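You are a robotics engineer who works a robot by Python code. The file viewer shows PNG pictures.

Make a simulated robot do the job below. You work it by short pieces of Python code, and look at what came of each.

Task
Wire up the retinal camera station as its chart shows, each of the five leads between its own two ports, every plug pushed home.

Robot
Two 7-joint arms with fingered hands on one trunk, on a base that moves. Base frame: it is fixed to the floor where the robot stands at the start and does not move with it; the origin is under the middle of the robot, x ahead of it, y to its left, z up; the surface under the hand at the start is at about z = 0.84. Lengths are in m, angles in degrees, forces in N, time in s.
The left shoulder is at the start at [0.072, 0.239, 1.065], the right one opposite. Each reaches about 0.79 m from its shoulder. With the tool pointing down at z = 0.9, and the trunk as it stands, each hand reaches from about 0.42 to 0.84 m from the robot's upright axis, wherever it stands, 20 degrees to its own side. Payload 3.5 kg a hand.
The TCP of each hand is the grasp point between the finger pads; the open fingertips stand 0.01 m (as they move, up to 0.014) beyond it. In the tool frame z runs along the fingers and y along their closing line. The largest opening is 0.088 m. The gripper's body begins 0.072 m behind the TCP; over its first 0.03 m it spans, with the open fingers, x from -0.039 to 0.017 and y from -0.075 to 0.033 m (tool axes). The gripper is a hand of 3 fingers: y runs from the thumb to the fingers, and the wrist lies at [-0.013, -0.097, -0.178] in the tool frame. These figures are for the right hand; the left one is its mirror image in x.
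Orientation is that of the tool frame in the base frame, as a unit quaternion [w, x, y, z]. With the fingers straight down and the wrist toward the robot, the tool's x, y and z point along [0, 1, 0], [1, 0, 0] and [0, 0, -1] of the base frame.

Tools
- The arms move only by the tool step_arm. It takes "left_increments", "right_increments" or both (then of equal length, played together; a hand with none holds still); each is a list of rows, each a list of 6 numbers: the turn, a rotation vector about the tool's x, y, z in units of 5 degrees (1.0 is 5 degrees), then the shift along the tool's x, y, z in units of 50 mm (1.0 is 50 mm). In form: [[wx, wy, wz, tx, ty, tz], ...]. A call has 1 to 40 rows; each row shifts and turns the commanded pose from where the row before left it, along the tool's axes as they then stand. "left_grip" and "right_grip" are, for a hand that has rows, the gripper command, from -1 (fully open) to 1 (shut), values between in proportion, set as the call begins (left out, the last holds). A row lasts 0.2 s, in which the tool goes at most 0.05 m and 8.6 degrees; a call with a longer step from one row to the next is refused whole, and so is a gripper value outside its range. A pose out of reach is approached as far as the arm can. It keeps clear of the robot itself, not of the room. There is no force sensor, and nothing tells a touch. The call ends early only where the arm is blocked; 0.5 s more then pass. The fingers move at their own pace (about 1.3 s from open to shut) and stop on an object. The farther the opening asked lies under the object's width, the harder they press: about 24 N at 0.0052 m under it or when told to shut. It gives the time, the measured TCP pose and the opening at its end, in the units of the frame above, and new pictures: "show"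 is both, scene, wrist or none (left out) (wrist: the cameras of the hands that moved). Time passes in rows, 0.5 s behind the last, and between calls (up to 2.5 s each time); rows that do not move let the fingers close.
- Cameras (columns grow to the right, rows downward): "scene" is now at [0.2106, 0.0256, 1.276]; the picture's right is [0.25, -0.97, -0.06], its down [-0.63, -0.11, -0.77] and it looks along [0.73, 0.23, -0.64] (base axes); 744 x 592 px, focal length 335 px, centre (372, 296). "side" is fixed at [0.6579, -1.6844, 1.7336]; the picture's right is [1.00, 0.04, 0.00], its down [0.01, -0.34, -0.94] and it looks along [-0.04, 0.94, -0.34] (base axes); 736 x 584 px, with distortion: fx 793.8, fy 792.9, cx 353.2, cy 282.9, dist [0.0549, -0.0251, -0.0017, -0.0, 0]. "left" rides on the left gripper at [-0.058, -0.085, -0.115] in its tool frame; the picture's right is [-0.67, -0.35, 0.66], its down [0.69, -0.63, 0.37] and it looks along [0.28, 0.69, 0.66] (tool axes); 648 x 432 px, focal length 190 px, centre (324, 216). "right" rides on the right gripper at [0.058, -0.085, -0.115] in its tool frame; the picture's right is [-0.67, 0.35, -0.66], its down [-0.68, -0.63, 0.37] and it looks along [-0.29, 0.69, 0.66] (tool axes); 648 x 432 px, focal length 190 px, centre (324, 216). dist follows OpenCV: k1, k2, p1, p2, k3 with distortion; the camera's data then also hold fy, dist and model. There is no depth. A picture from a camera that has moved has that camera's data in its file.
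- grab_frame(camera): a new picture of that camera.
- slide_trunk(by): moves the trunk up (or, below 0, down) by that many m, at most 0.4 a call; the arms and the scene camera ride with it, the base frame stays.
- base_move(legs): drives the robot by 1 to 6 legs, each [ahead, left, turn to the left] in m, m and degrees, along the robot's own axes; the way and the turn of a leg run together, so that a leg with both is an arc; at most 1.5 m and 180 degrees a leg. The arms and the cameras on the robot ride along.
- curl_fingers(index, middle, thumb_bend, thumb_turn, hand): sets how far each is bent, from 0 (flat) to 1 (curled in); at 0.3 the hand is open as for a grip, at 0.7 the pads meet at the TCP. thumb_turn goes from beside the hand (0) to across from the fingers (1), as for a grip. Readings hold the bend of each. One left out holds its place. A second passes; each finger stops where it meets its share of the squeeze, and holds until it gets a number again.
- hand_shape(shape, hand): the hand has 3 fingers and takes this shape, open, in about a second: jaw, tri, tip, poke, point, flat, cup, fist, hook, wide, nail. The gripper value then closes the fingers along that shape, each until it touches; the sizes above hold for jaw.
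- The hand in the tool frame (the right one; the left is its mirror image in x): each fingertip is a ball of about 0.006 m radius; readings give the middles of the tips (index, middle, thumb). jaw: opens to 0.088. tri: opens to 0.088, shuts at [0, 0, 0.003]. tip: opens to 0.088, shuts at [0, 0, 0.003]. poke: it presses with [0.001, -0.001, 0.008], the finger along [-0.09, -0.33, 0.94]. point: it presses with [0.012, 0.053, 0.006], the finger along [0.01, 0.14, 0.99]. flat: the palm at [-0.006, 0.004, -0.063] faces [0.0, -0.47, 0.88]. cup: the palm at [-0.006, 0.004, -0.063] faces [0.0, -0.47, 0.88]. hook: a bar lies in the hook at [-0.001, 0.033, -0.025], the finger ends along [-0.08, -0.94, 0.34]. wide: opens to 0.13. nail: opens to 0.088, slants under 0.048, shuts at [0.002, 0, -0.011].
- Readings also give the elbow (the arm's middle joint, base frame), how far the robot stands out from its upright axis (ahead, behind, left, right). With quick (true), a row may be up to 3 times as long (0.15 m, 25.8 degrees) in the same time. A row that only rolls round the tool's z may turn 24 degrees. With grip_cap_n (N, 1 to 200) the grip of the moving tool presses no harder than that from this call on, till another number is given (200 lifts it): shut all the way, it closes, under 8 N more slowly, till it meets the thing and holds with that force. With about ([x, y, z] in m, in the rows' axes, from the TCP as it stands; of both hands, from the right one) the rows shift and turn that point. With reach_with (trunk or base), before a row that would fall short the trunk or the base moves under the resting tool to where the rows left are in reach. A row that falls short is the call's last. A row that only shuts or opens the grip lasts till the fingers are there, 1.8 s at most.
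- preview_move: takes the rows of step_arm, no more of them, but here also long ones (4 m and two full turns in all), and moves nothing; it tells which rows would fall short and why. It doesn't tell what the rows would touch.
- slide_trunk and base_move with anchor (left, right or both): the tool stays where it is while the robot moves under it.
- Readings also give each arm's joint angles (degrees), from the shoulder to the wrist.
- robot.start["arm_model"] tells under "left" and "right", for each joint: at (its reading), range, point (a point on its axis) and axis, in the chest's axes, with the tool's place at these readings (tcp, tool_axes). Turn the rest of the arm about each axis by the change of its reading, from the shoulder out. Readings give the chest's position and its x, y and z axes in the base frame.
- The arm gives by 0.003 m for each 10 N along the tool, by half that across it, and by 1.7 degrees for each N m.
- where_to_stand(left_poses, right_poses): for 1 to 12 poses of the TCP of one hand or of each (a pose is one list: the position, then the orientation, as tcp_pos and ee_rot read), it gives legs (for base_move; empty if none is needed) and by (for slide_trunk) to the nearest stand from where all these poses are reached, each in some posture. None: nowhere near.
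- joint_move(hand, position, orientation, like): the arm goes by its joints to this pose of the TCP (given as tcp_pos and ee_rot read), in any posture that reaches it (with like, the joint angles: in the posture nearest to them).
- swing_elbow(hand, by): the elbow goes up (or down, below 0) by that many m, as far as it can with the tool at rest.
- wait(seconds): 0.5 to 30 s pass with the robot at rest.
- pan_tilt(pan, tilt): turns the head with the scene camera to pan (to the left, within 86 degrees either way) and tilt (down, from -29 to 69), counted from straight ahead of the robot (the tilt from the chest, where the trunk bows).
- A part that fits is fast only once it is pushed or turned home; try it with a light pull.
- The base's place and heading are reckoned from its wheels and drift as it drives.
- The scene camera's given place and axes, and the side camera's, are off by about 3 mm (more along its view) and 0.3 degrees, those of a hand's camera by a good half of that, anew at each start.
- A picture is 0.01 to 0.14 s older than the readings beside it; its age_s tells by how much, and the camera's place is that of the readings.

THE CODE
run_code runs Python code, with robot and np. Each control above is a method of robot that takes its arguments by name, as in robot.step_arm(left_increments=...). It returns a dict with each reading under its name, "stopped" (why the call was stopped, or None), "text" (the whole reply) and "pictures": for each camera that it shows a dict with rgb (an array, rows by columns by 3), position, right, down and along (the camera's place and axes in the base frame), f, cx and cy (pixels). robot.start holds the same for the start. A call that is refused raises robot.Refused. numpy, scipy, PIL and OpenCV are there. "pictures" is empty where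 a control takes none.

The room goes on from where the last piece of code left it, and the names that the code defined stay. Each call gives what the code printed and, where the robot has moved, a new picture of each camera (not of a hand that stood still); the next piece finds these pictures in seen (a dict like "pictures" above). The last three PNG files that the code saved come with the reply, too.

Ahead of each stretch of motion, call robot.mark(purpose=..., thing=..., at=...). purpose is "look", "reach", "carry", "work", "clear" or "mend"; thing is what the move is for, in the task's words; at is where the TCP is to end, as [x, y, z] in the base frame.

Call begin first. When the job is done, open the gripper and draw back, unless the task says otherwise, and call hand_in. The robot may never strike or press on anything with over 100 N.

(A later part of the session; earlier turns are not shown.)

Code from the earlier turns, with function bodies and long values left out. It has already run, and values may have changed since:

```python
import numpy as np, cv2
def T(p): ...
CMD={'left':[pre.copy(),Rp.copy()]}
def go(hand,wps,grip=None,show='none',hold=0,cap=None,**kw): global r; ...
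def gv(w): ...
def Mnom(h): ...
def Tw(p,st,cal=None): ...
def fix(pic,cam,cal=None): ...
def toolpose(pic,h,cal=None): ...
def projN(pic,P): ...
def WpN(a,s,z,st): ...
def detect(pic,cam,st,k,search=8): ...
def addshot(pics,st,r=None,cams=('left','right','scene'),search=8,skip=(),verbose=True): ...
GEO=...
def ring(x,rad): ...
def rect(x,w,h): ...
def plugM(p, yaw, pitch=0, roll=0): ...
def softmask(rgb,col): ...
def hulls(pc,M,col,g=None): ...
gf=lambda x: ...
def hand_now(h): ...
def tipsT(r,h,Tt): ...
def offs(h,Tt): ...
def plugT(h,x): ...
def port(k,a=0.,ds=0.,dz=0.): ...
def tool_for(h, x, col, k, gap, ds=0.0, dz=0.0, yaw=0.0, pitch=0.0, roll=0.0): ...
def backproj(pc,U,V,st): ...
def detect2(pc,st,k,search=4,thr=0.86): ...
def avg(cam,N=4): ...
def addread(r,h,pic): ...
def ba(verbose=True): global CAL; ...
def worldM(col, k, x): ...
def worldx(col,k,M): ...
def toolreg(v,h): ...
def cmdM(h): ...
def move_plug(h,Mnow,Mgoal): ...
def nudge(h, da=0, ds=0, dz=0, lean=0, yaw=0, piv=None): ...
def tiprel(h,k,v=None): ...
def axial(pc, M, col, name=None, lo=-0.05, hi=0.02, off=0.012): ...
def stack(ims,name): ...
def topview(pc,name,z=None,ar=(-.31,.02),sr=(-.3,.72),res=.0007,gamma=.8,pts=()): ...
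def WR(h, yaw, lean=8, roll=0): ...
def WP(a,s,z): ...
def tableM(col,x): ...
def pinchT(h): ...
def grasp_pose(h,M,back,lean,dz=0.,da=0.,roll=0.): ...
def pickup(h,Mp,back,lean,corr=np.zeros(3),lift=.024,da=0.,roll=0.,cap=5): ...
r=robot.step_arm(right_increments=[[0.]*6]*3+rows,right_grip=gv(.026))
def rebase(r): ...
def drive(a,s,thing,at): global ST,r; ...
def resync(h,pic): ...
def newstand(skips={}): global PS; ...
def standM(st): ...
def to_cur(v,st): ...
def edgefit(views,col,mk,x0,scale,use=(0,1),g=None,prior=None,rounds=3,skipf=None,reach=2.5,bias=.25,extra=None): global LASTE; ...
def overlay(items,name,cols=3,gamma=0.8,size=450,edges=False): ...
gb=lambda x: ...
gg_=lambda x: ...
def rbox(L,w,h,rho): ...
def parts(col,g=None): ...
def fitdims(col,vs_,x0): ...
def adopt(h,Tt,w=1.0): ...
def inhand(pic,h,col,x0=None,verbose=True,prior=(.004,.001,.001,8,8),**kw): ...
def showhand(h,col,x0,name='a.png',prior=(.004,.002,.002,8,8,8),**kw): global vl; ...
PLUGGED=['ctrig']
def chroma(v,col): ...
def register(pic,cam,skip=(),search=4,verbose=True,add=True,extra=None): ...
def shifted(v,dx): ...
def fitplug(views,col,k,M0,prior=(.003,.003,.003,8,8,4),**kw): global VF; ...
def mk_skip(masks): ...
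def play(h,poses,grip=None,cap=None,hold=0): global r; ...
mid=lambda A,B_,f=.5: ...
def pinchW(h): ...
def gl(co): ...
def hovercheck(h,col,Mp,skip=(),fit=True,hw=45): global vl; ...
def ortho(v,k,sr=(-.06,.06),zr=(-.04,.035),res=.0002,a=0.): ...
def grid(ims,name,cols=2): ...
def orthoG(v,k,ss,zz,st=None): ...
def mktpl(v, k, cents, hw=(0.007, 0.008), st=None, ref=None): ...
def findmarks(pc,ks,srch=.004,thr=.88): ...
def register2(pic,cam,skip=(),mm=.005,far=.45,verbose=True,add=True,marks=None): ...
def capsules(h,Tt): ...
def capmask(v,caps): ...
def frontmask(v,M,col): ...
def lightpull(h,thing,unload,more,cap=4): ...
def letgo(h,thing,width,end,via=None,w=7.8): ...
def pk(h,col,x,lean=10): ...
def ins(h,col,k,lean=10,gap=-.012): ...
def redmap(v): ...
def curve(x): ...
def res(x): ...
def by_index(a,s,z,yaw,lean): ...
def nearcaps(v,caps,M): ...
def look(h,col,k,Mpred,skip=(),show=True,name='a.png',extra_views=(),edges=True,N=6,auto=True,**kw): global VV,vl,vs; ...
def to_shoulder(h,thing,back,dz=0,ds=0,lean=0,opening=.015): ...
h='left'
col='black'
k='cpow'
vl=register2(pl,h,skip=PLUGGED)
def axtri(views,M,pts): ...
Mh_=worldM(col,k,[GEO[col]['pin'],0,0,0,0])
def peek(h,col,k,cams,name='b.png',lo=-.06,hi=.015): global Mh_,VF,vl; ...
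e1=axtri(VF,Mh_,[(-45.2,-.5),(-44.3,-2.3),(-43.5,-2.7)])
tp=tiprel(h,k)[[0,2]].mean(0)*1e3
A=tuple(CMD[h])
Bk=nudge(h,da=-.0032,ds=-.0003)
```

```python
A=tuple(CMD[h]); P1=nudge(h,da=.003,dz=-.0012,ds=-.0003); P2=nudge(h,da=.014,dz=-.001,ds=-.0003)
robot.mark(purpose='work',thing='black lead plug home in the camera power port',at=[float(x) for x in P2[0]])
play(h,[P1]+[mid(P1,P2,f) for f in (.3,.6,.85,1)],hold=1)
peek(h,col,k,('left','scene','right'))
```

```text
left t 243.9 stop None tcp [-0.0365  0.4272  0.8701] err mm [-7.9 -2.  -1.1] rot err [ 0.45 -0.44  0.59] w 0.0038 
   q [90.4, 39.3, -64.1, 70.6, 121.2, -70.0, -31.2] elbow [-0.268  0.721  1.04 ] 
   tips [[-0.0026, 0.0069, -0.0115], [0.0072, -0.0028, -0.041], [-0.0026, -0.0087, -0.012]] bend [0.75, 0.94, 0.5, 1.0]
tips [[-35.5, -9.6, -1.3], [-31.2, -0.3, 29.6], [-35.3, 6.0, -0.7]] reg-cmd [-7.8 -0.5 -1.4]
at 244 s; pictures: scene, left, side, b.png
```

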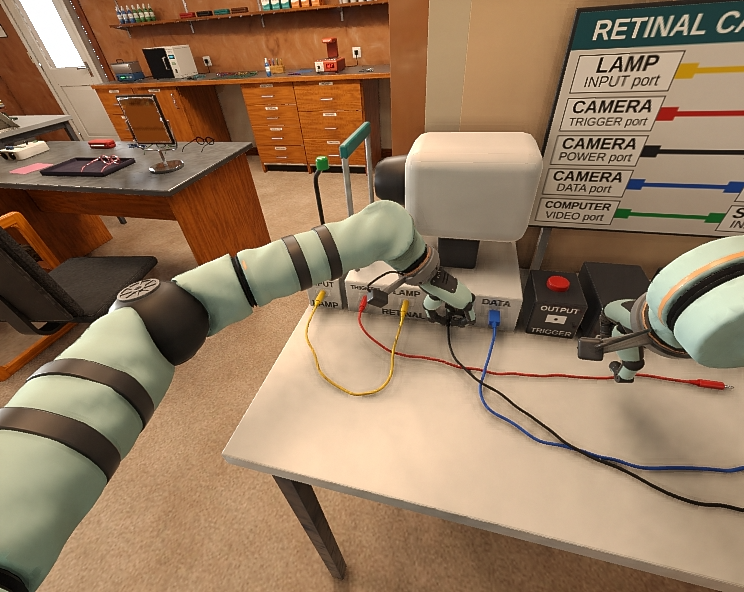

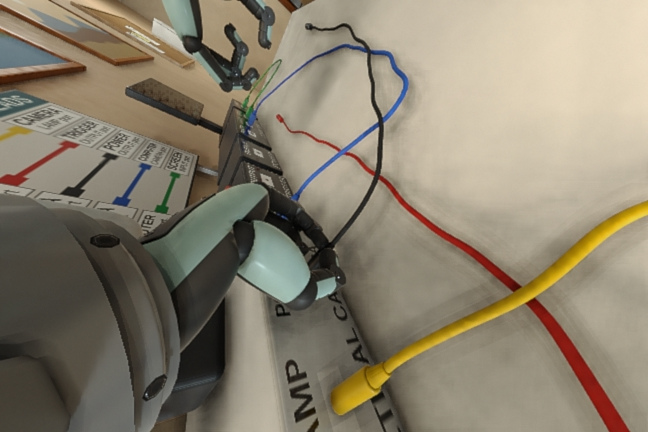

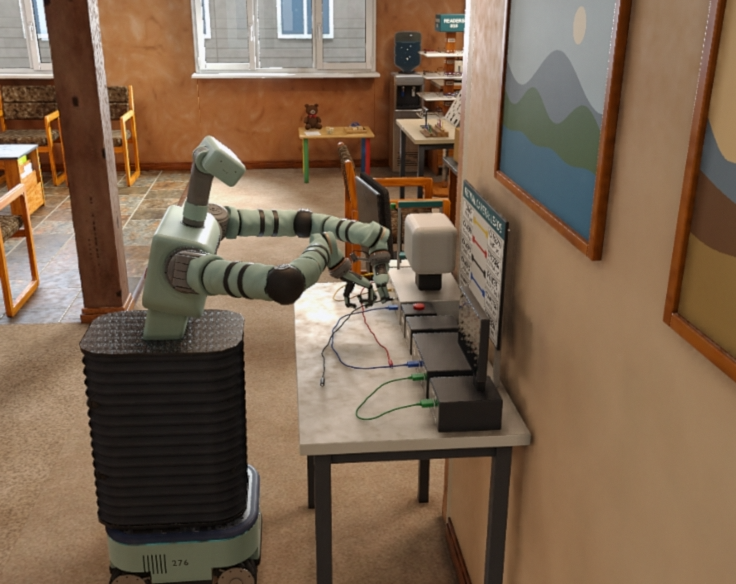

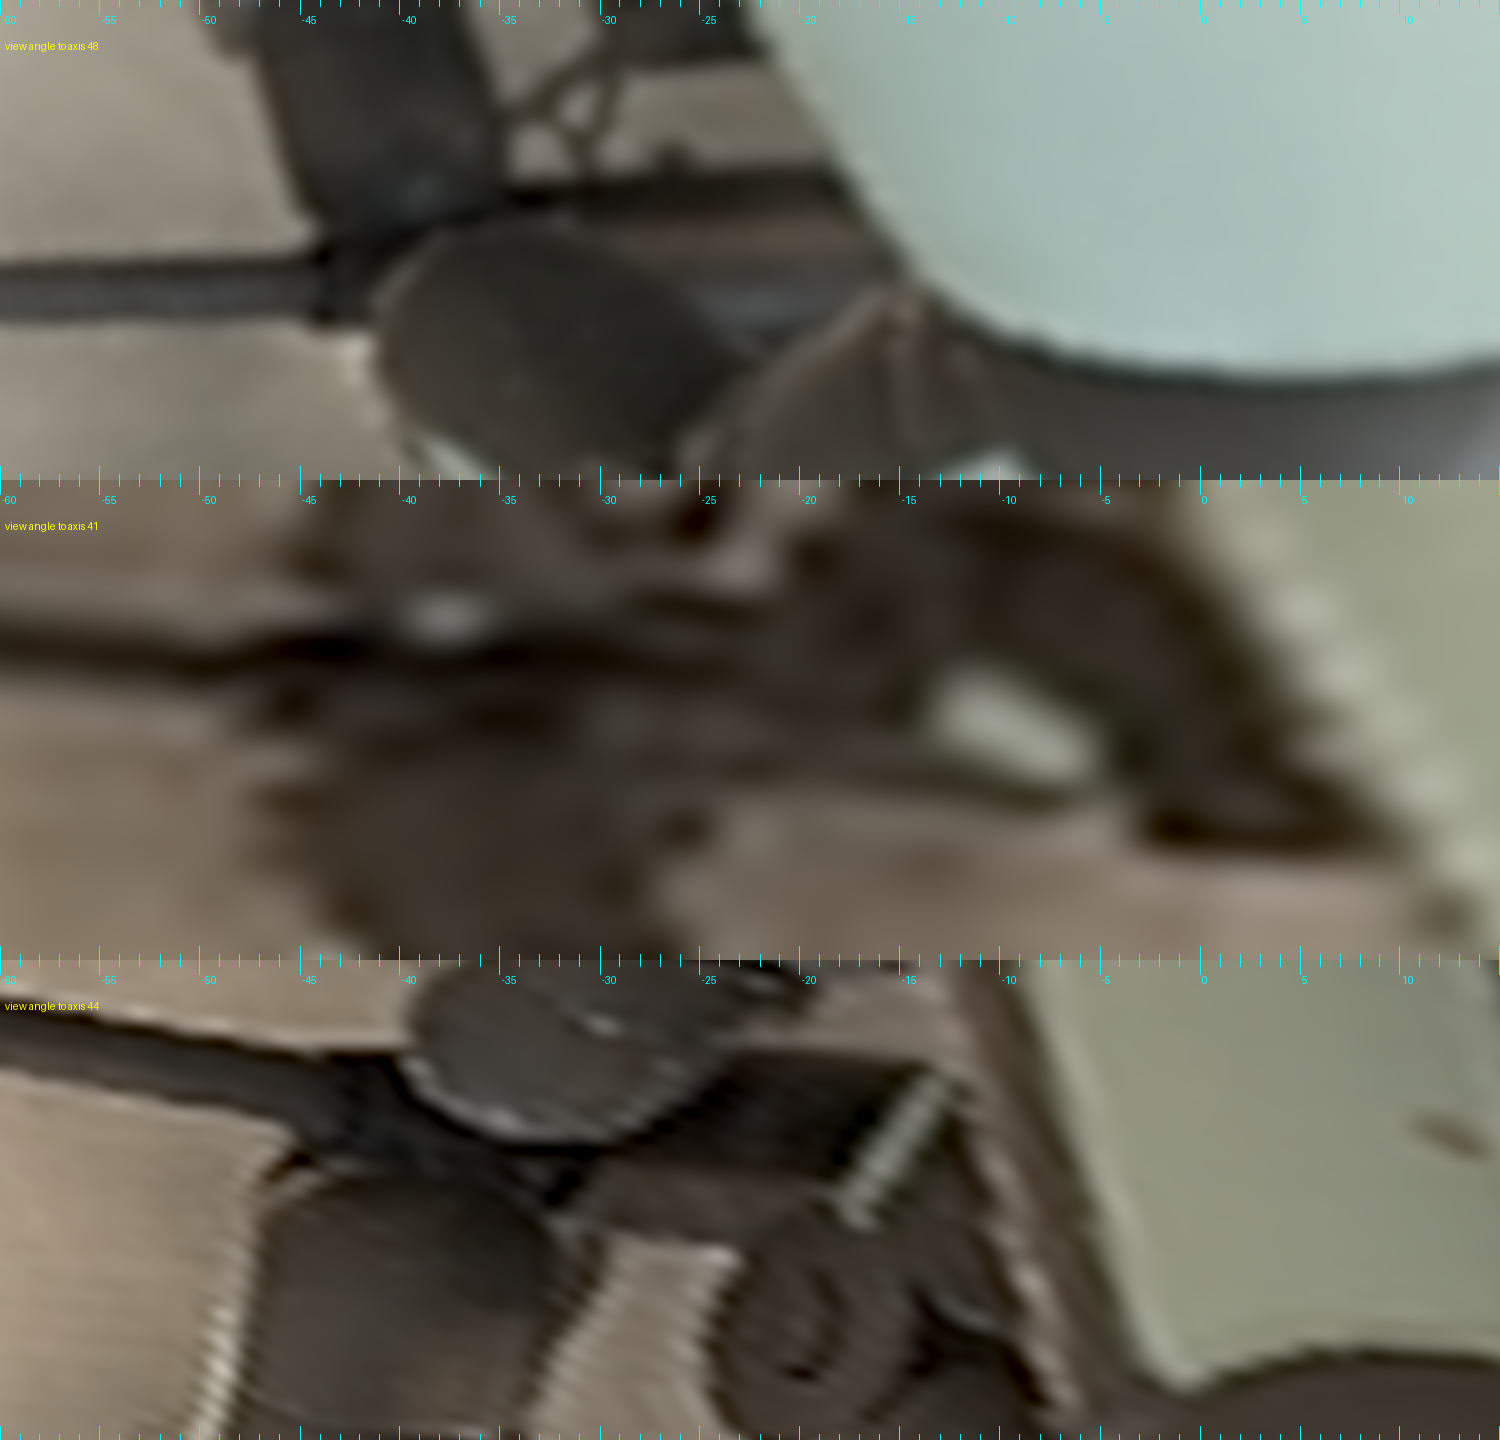

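```python
print(axtri(VF,Mh_,[(-44.5,2.4),(-45.5,-2),(-44,-5.3)]))
A=tuple(CMD[h]); U1=nudge(h,da=-.0075,ds=.0005); U2=nudge(h,da=-.0115,dz=-.002,ds=.0005)
robot.mark(purpose='mend',thing='black lead plug, canted in the camera power port',at=[float(x) for x in U2[0]])
play(h,[mid(A,U1,.5),U1,U1,mid(U1,U2,.5),U2],grip=gv(.010),cap=12)
peek(h,col,k,('left','scene','right'))
```

```text
res [0.5, 0.9, 0.4] [-41.1  -2.   -5.6]
left t 246.0 stop None tcp [-0.0426  0.43    0.8674] err mm [-2.5  0.4 -1.8] rot err [ 0.4  -0.68  0.01] w 0.0101 
   q [89.8, 41.1, -64.3, 74.7, 119.6, -68.8, -28.9] elbow [-0.269  0.728  1.038] 
   tips [[-0.0033, 0.0112, -0.0102], [0.0078, -0.0035, -0.0397], [-0.0024, -0.0114, -0.0116]] bend [0.73, 0.93, 0.5, 1.0]
tips [[-41.6, -11.5, -4.7], [-35.9, 2.9, 26.4], [-40.7, 11.0, -3.0]] reg-cmd [-2.   1.4 -1.4]
at 246 s; pictures: scene, left, side, b.png
```

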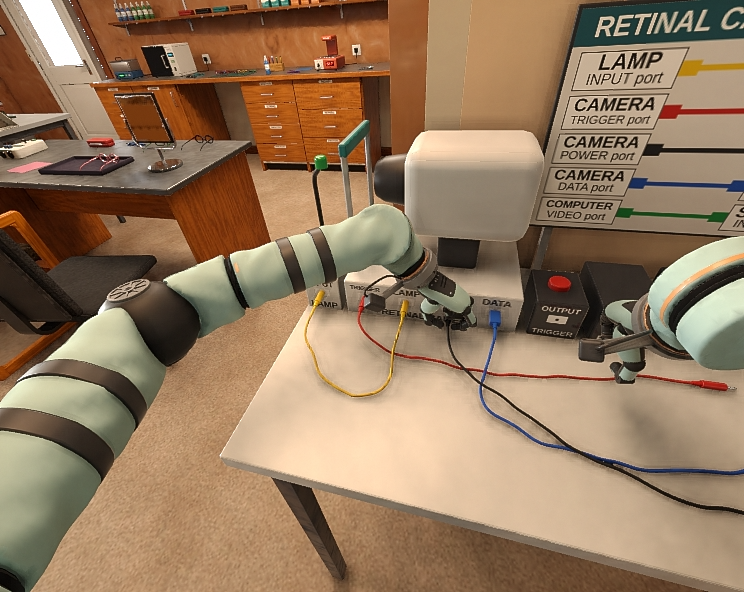

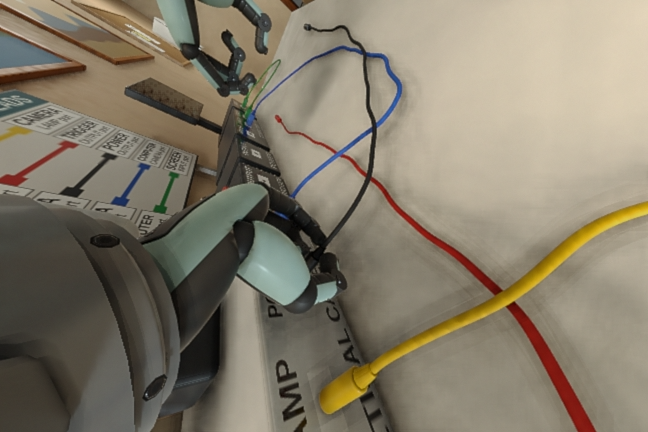

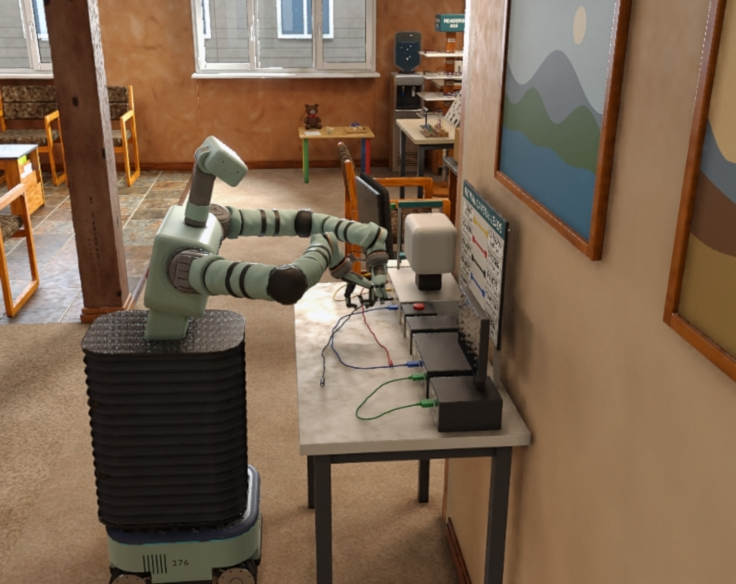

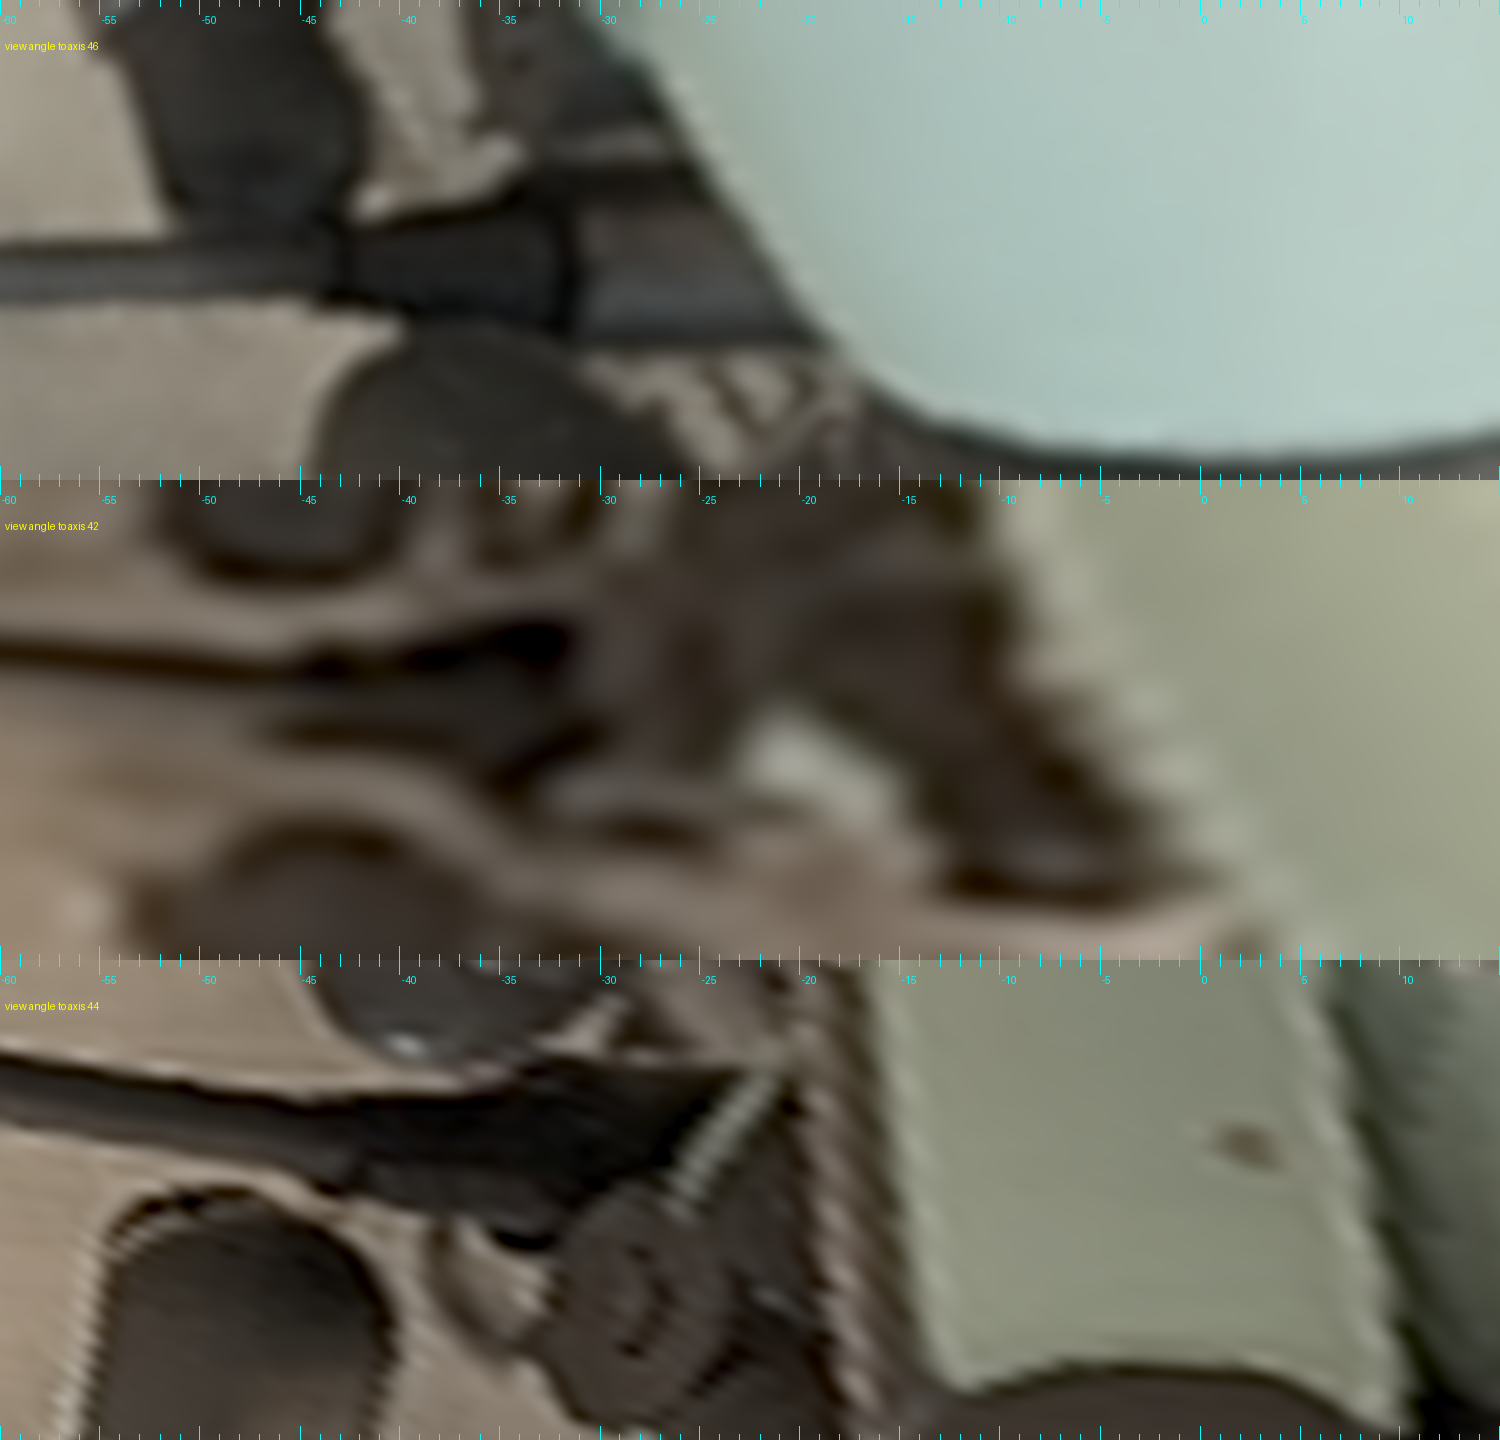

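```python
print(axtri(VF,Mh_,[(-43.7,1.4),(-44.5,-1),(-43.5,-2.8)]))
A=tuple(CMD[h]); U0=nudge(h,da=.001,dz=-.0005); U1=nudge(h,da=.003,dz=.0022)
robot.mark(purpose='mend',thing='black lead plug, canted in the camera power port',at=[float(x) for x in U1[0]])
play(h,[U0,U0,U0,U0,U0,U0,mid(U0,U1,.5),U1],grip=gv(.0035),cap=12)
peek(h,col,k,('left','scene','right'))
```

```text
res [0.1, 0.3, 0.2] [-41.9  -1.   -3. ]
left t 248.1 stop None tcp [-0.0406  0.4296  0.8706] err mm [-3.5 -0.  -0.8] rot err [ 0.26 -0.46  0.11] w 0.004 
   q [90.2, 40.8, -64.1, 73.7, 120.1, -69.3, -29.2] elbow [-0.266  0.728  1.042] 
   tips [[-0.0031, 0.0073, -0.011], [0.0062, -0.0023, -0.0489], [-0.0033, -0.0078, -0.0121]] bend [0.75, 1.0, 0.51, 1.0]
tips [[-39.1, -8.6, -1.1], [-36.9, 0.7, 37.9], [-39.3, 6.5, 0.0]] reg-cmd [-2.5  0.4 -0.9]
at 248 s; pictures: scene, left, side, b.png
```

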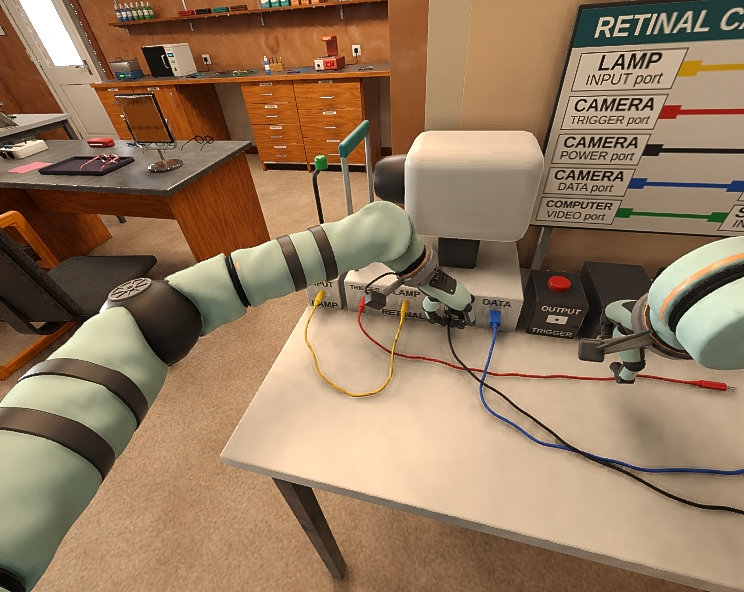

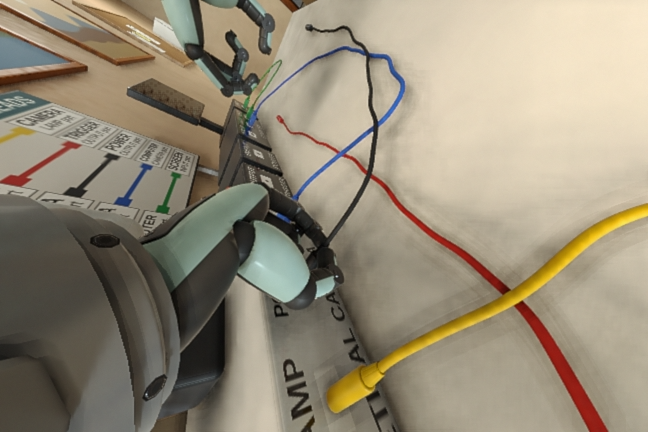

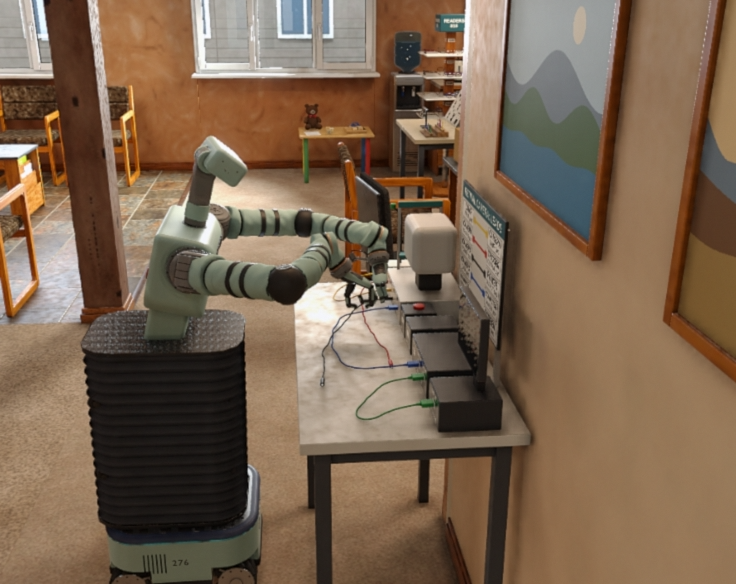

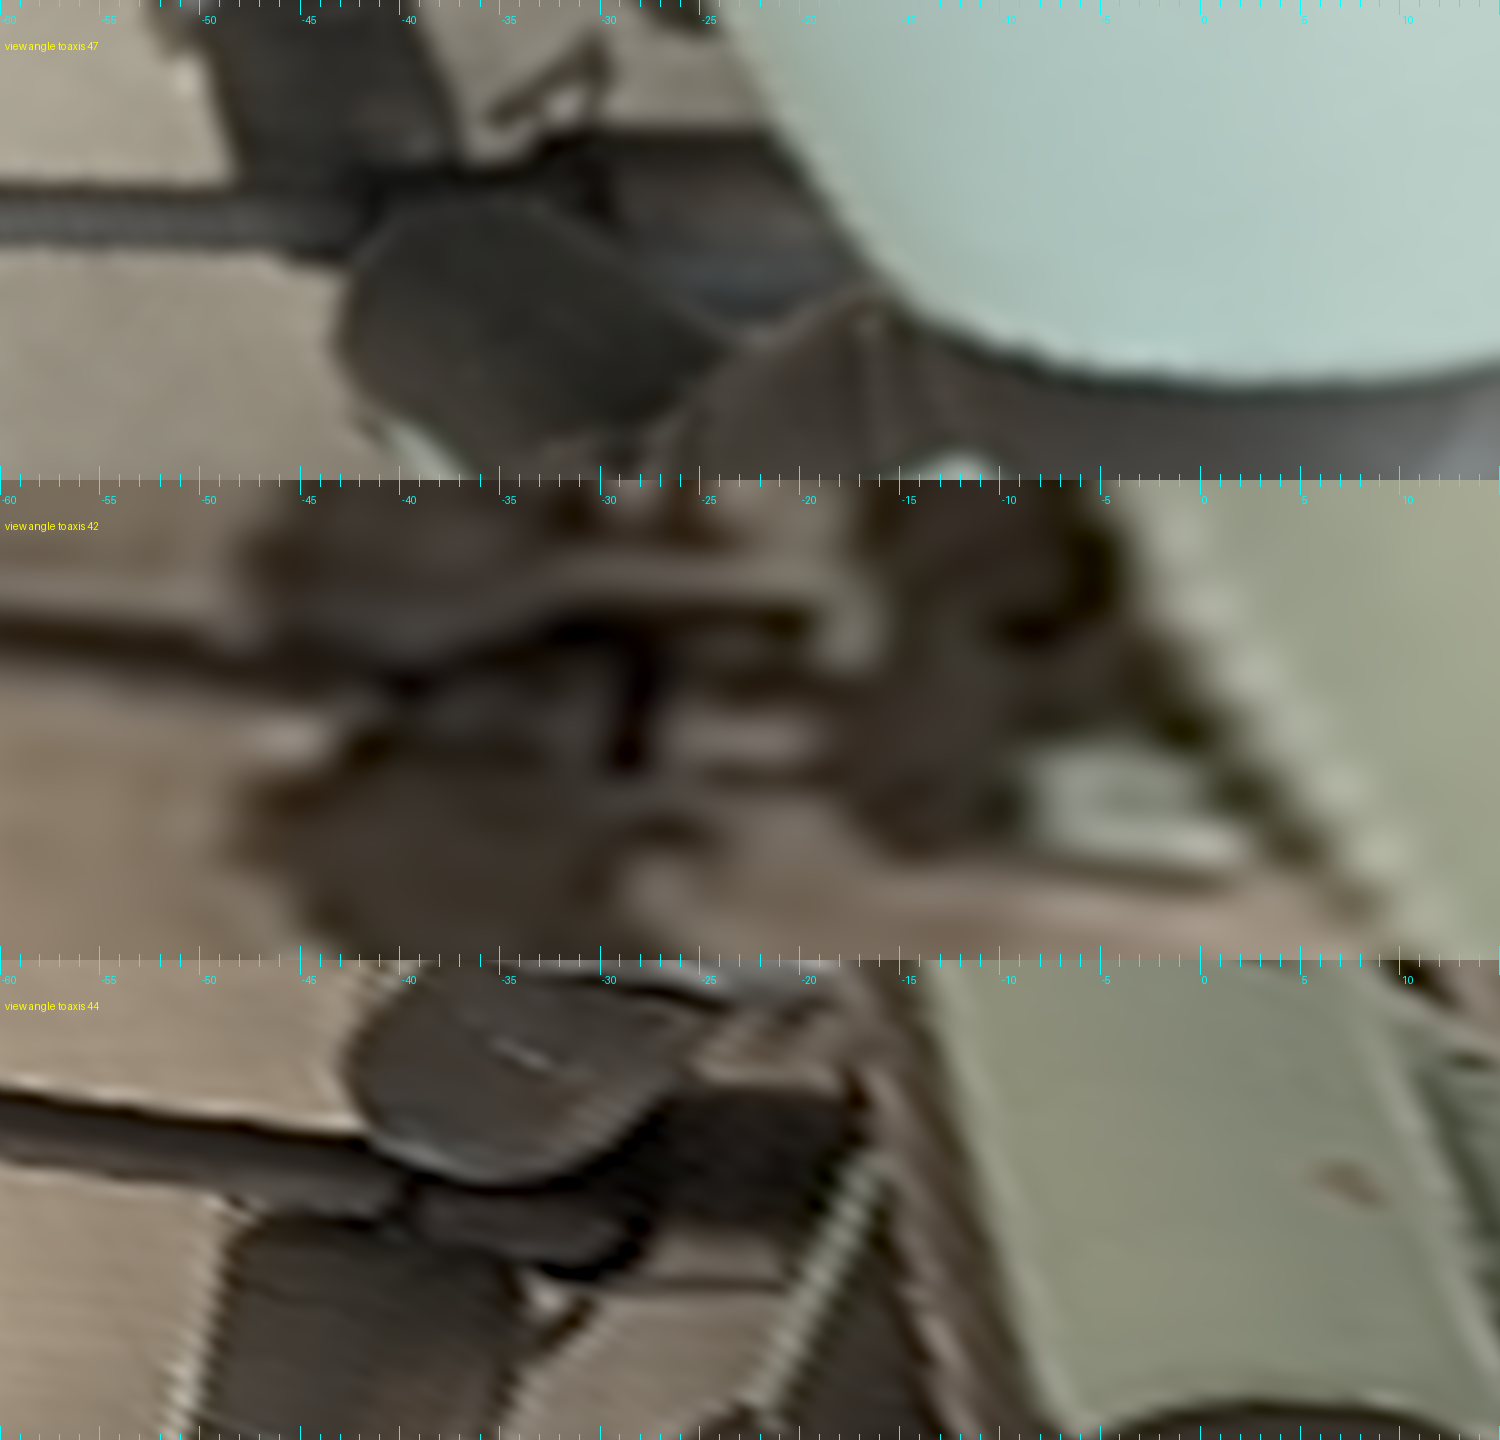

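```python
print(axtri(VF,Mh_,[(-42.3,-1.2),(-41,-1.3),(-41.5,-.9)]))
A=tuple(CMD[h]); P2=nudge(h,da=.0085,dz=.0004,ds=.0011)
robot.mark(purpose='work',thing='black lead plug home in the camera power port',at=[float(x) for x in P2[0]])
play(h,[mid(A,P2,f) for f in (.25,.5,.75,1)],hold=1)
peek(h,col,k,('left','scene','right'))
```

```text
res [0.0, 0.4, 0.4] [-42.   -1.3   0.4]
left t 249.6 stop None tcp [-0.0318  0.4304  0.8718] err mm [-3.1 -0.4  0. ] rot err [ 0.38 -0.45  0.13] w 0.004 
   q [90.4, 39.6, -63.5, 70.6, 121.0, -70.4, -31.2] elbow [-0.264  0.72   1.038] 
   tips [[-0.0036, 0.008, -0.0103], [0.0069, -0.0034, -0.0459], [-0.0046, -0.0081, -0.0118]] bend [0.74, 0.98, 0.52, 1.0]
tips [[-31.9, -7.5, -1.2], [-28.1, 3.5, 35.8], [-32.9, 8.6, 0.2]] reg-cmd [-3.4  1.1 -0.5]
at 250 s; pictures: scene, left, side, b.png
```

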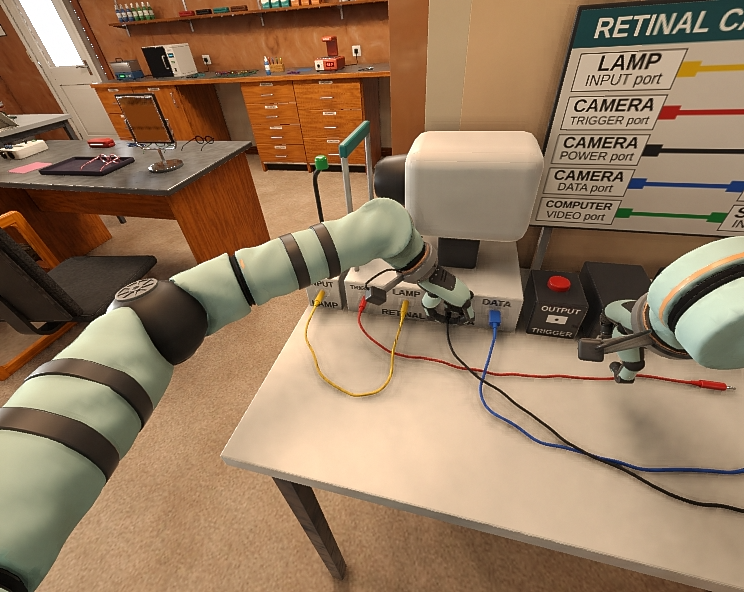

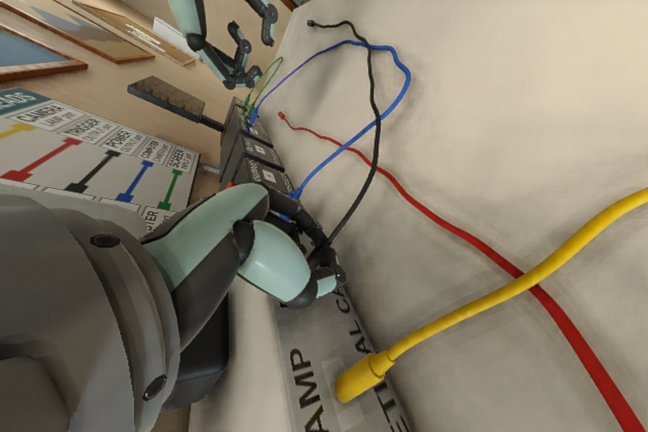

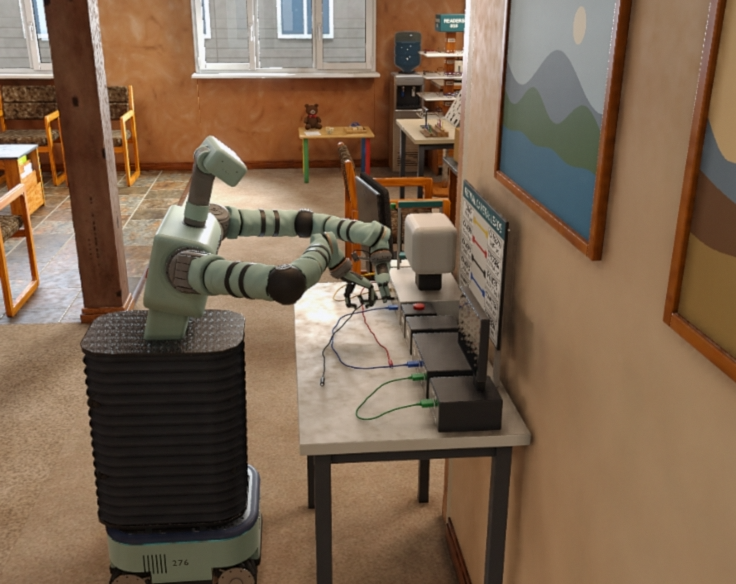

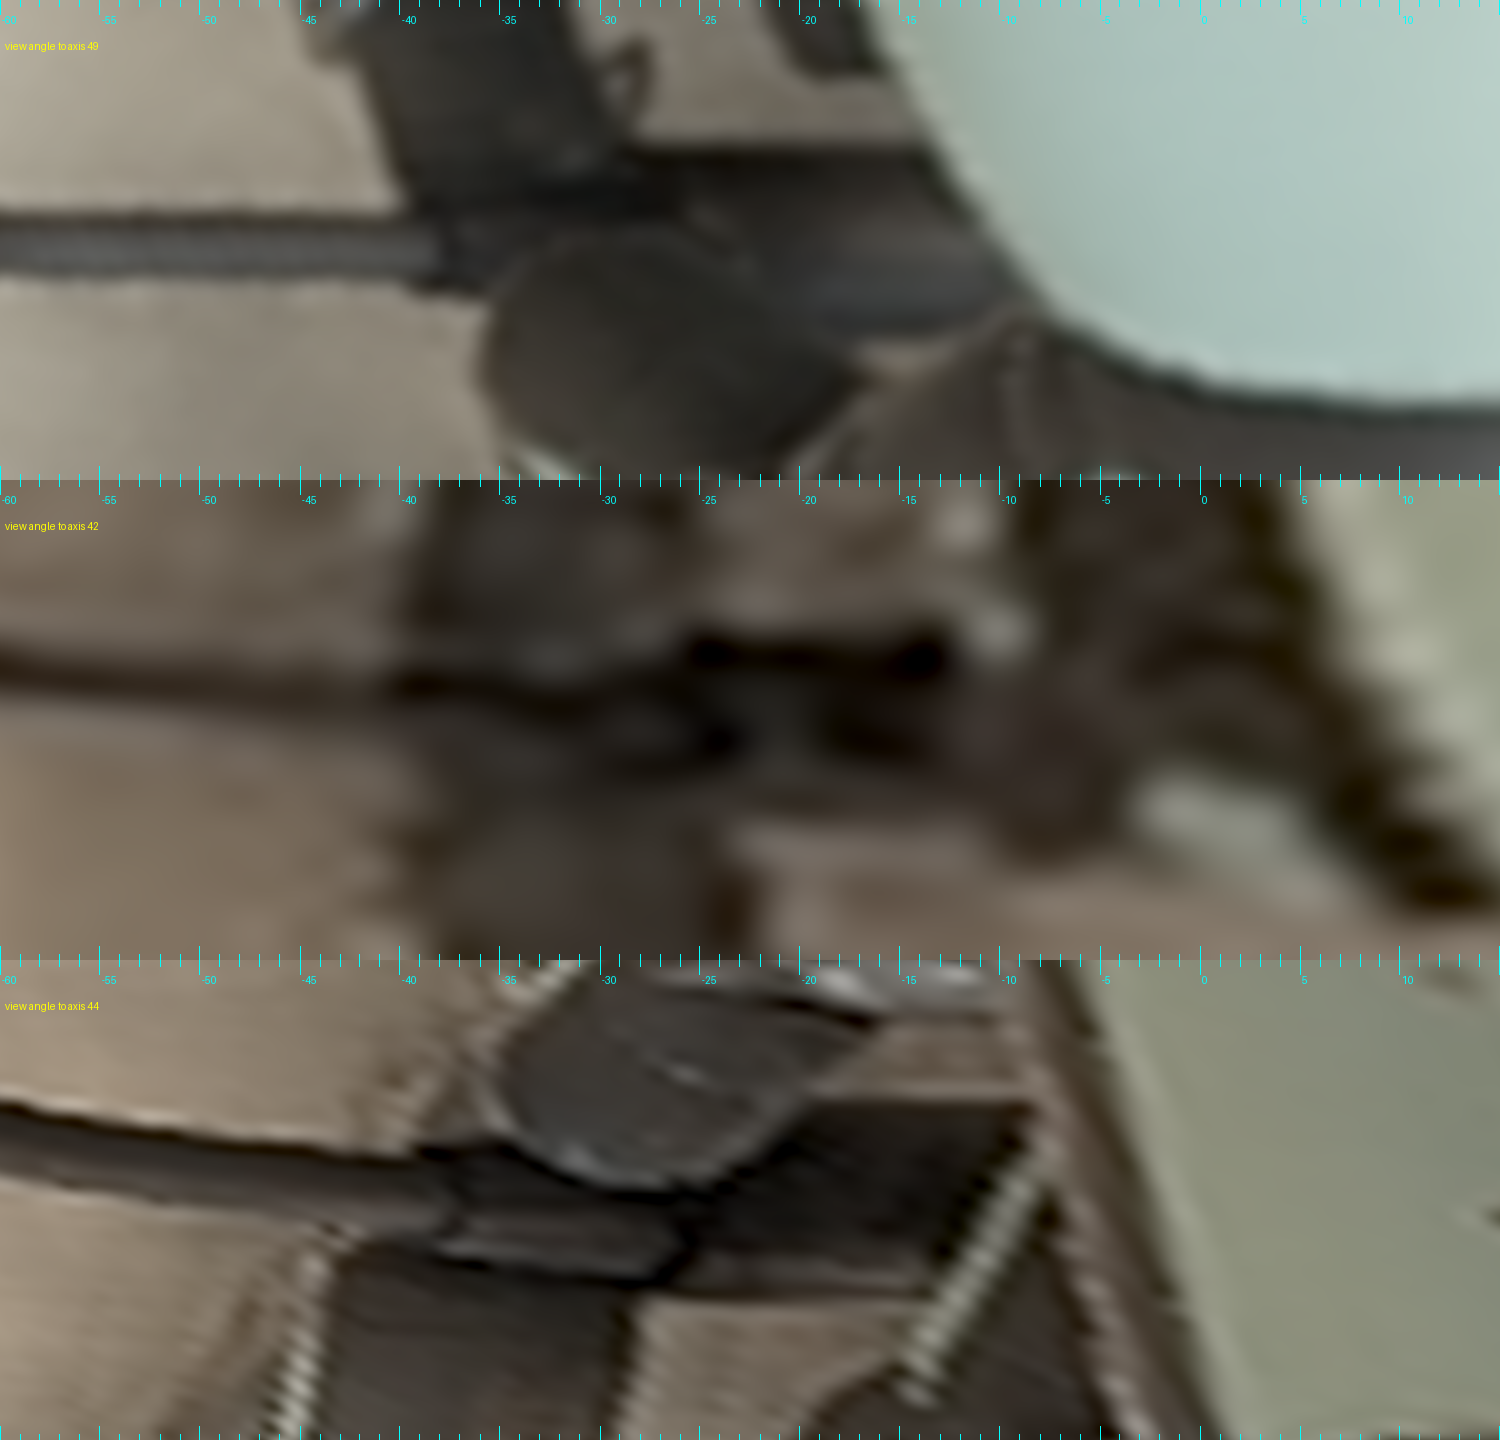

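```python
print(axtri(VF,Mh_,[(-39.4,.4),(-38.5,0),(-39,-.2)]))
V0=VF
A=tuple(CMD[h]); P2=nudge(h,da=.003,ds=-.0002)
robot.mark(purpose='work',thing='black lead plug home in the camera power port',at=[float(x) for x in P2[0]])
play(h,[mid(A,P2,f) for f in (.5,1)],hold=1)
peek(h,col,k,('left','scene','right'))
stack([axial(v,Mh_,col,lo=-.06,hi=.015,off=.008) for v in (V0[0],VF[0],V0[2],VF[2])],'b.png')
```

```text
res [0.4, 0.4, 0.1] [-38.9   0.   -0.2]
left t 250.7 stop None tcp [-0.0322  0.4307  0.871 ] err mm [-6.6  0.1 -0.8] rot err [ 0.37 -0.45  0.24] w 0.004 
   q [90.5, 39.0, -63.4, 69.6, 121.2, -70.6, -31.6] elbow [-0.267  0.722  1.038] 
   tips [[-0.0024, 0.007, -0.0108], [0.0076, -0.002, -0.0466], [-0.0046, -0.0081, -0.0118]] bend [0.75, 0.98, 0.51, 1.0]
tips [[-29.6, -7.9, -0.2], [-26.5, 0.8, 36.9], [-31.8, 7.2, 0.4]] reg-cmd [-5.3 -0.1 -0.3]
at 251 s; pictures: scene, side, b.png
```

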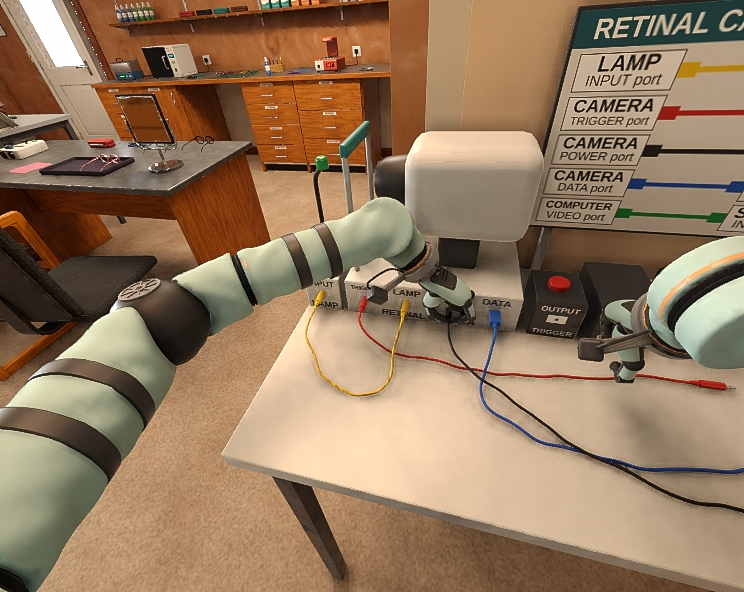

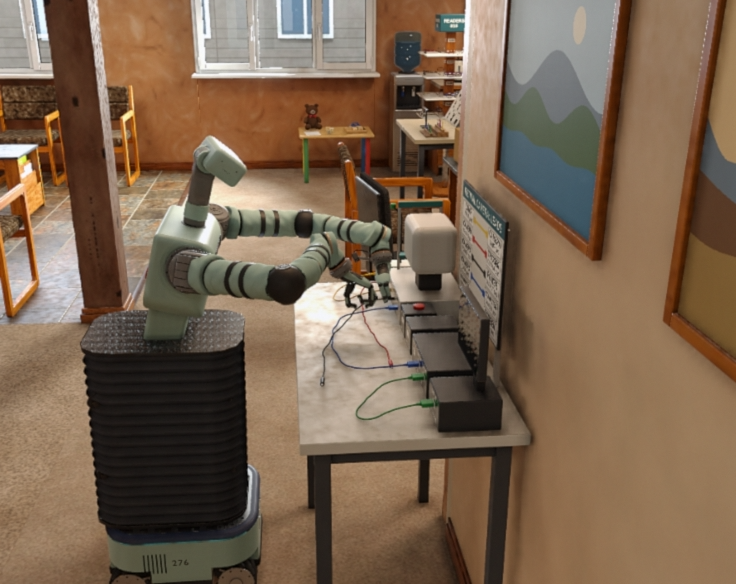

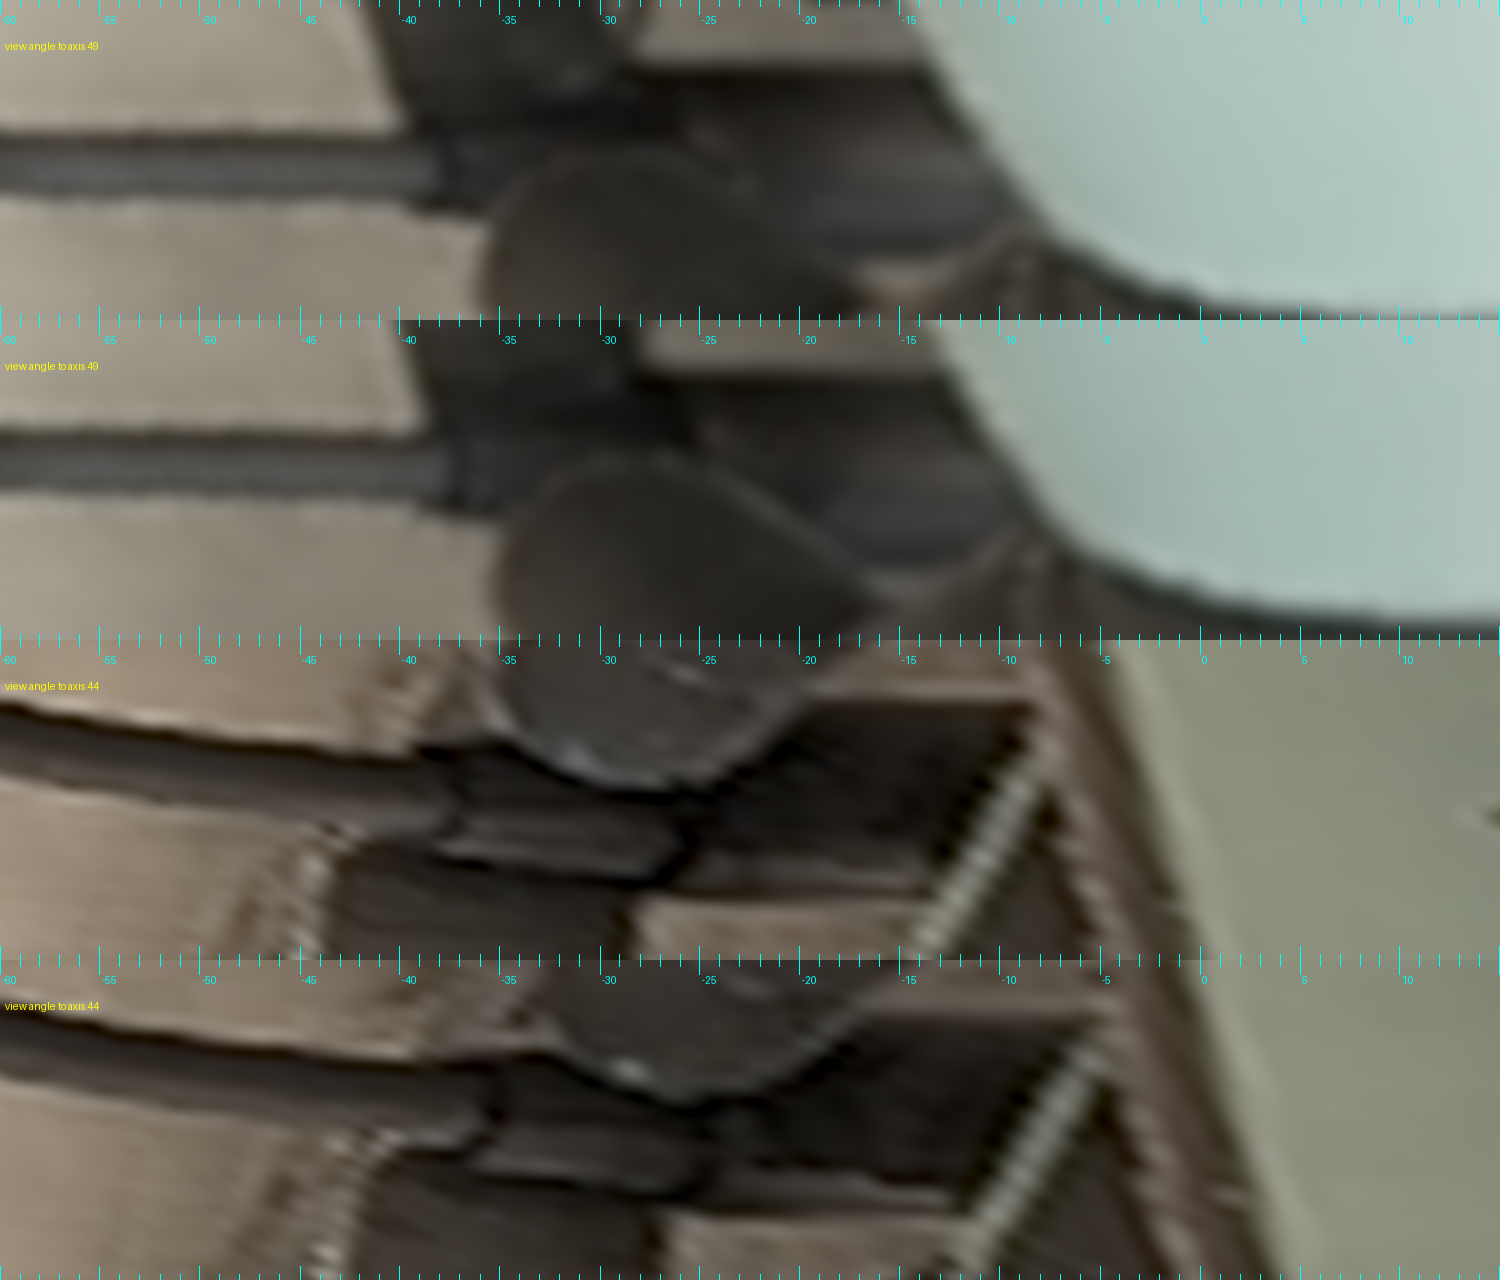

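```python
V0=VF
A=tuple(CMD[h]); Bk=nudge(h,da=-.0105)
robot.mark(purpose='work',thing='light pull on the black plug in the camera power port',at=[float(x) for x in Bk[0]])
play(h,[mid(A,Bk,f) for f in (.3,.56,.56,.78,1)],grip=1,cap=4)
peek(h,col,k,('left','scene','right'))
stack([axial(v,Mh_,col,lo=-.06,hi=.015,off=.008) for v in (V0[0],VF[0],V0[2],VF[2])],'b.png')
```

```text
left t 252.0 stop None tcp [-0.0359  0.4308  0.8689] err mm [ 0.2  0.3 -2.9] rot err [ 0.38 -0.45  0.13] w 0.0034 
   q [90.1, 40.4, -63.7, 72.8, 120.2, -69.8, -29.7] elbow [-0.267  0.726  1.037] 
   tips [[-0.0031, 0.0078, -0.0101], [0.0066, -0.0023, -0.0454], [-0.0023, -0.0075, -0.012]] bend [0.74, 0.98, 0.51, 1.0]
tips [[-35.1, -7.8, -2.6], [-31.9, 2.0, 33.9], [-34.5, 7.4, -0.5]] reg-cmd [ 0.3  0.8 -1.9]
at 252 s; pictures: scene, left, side, b.png
```

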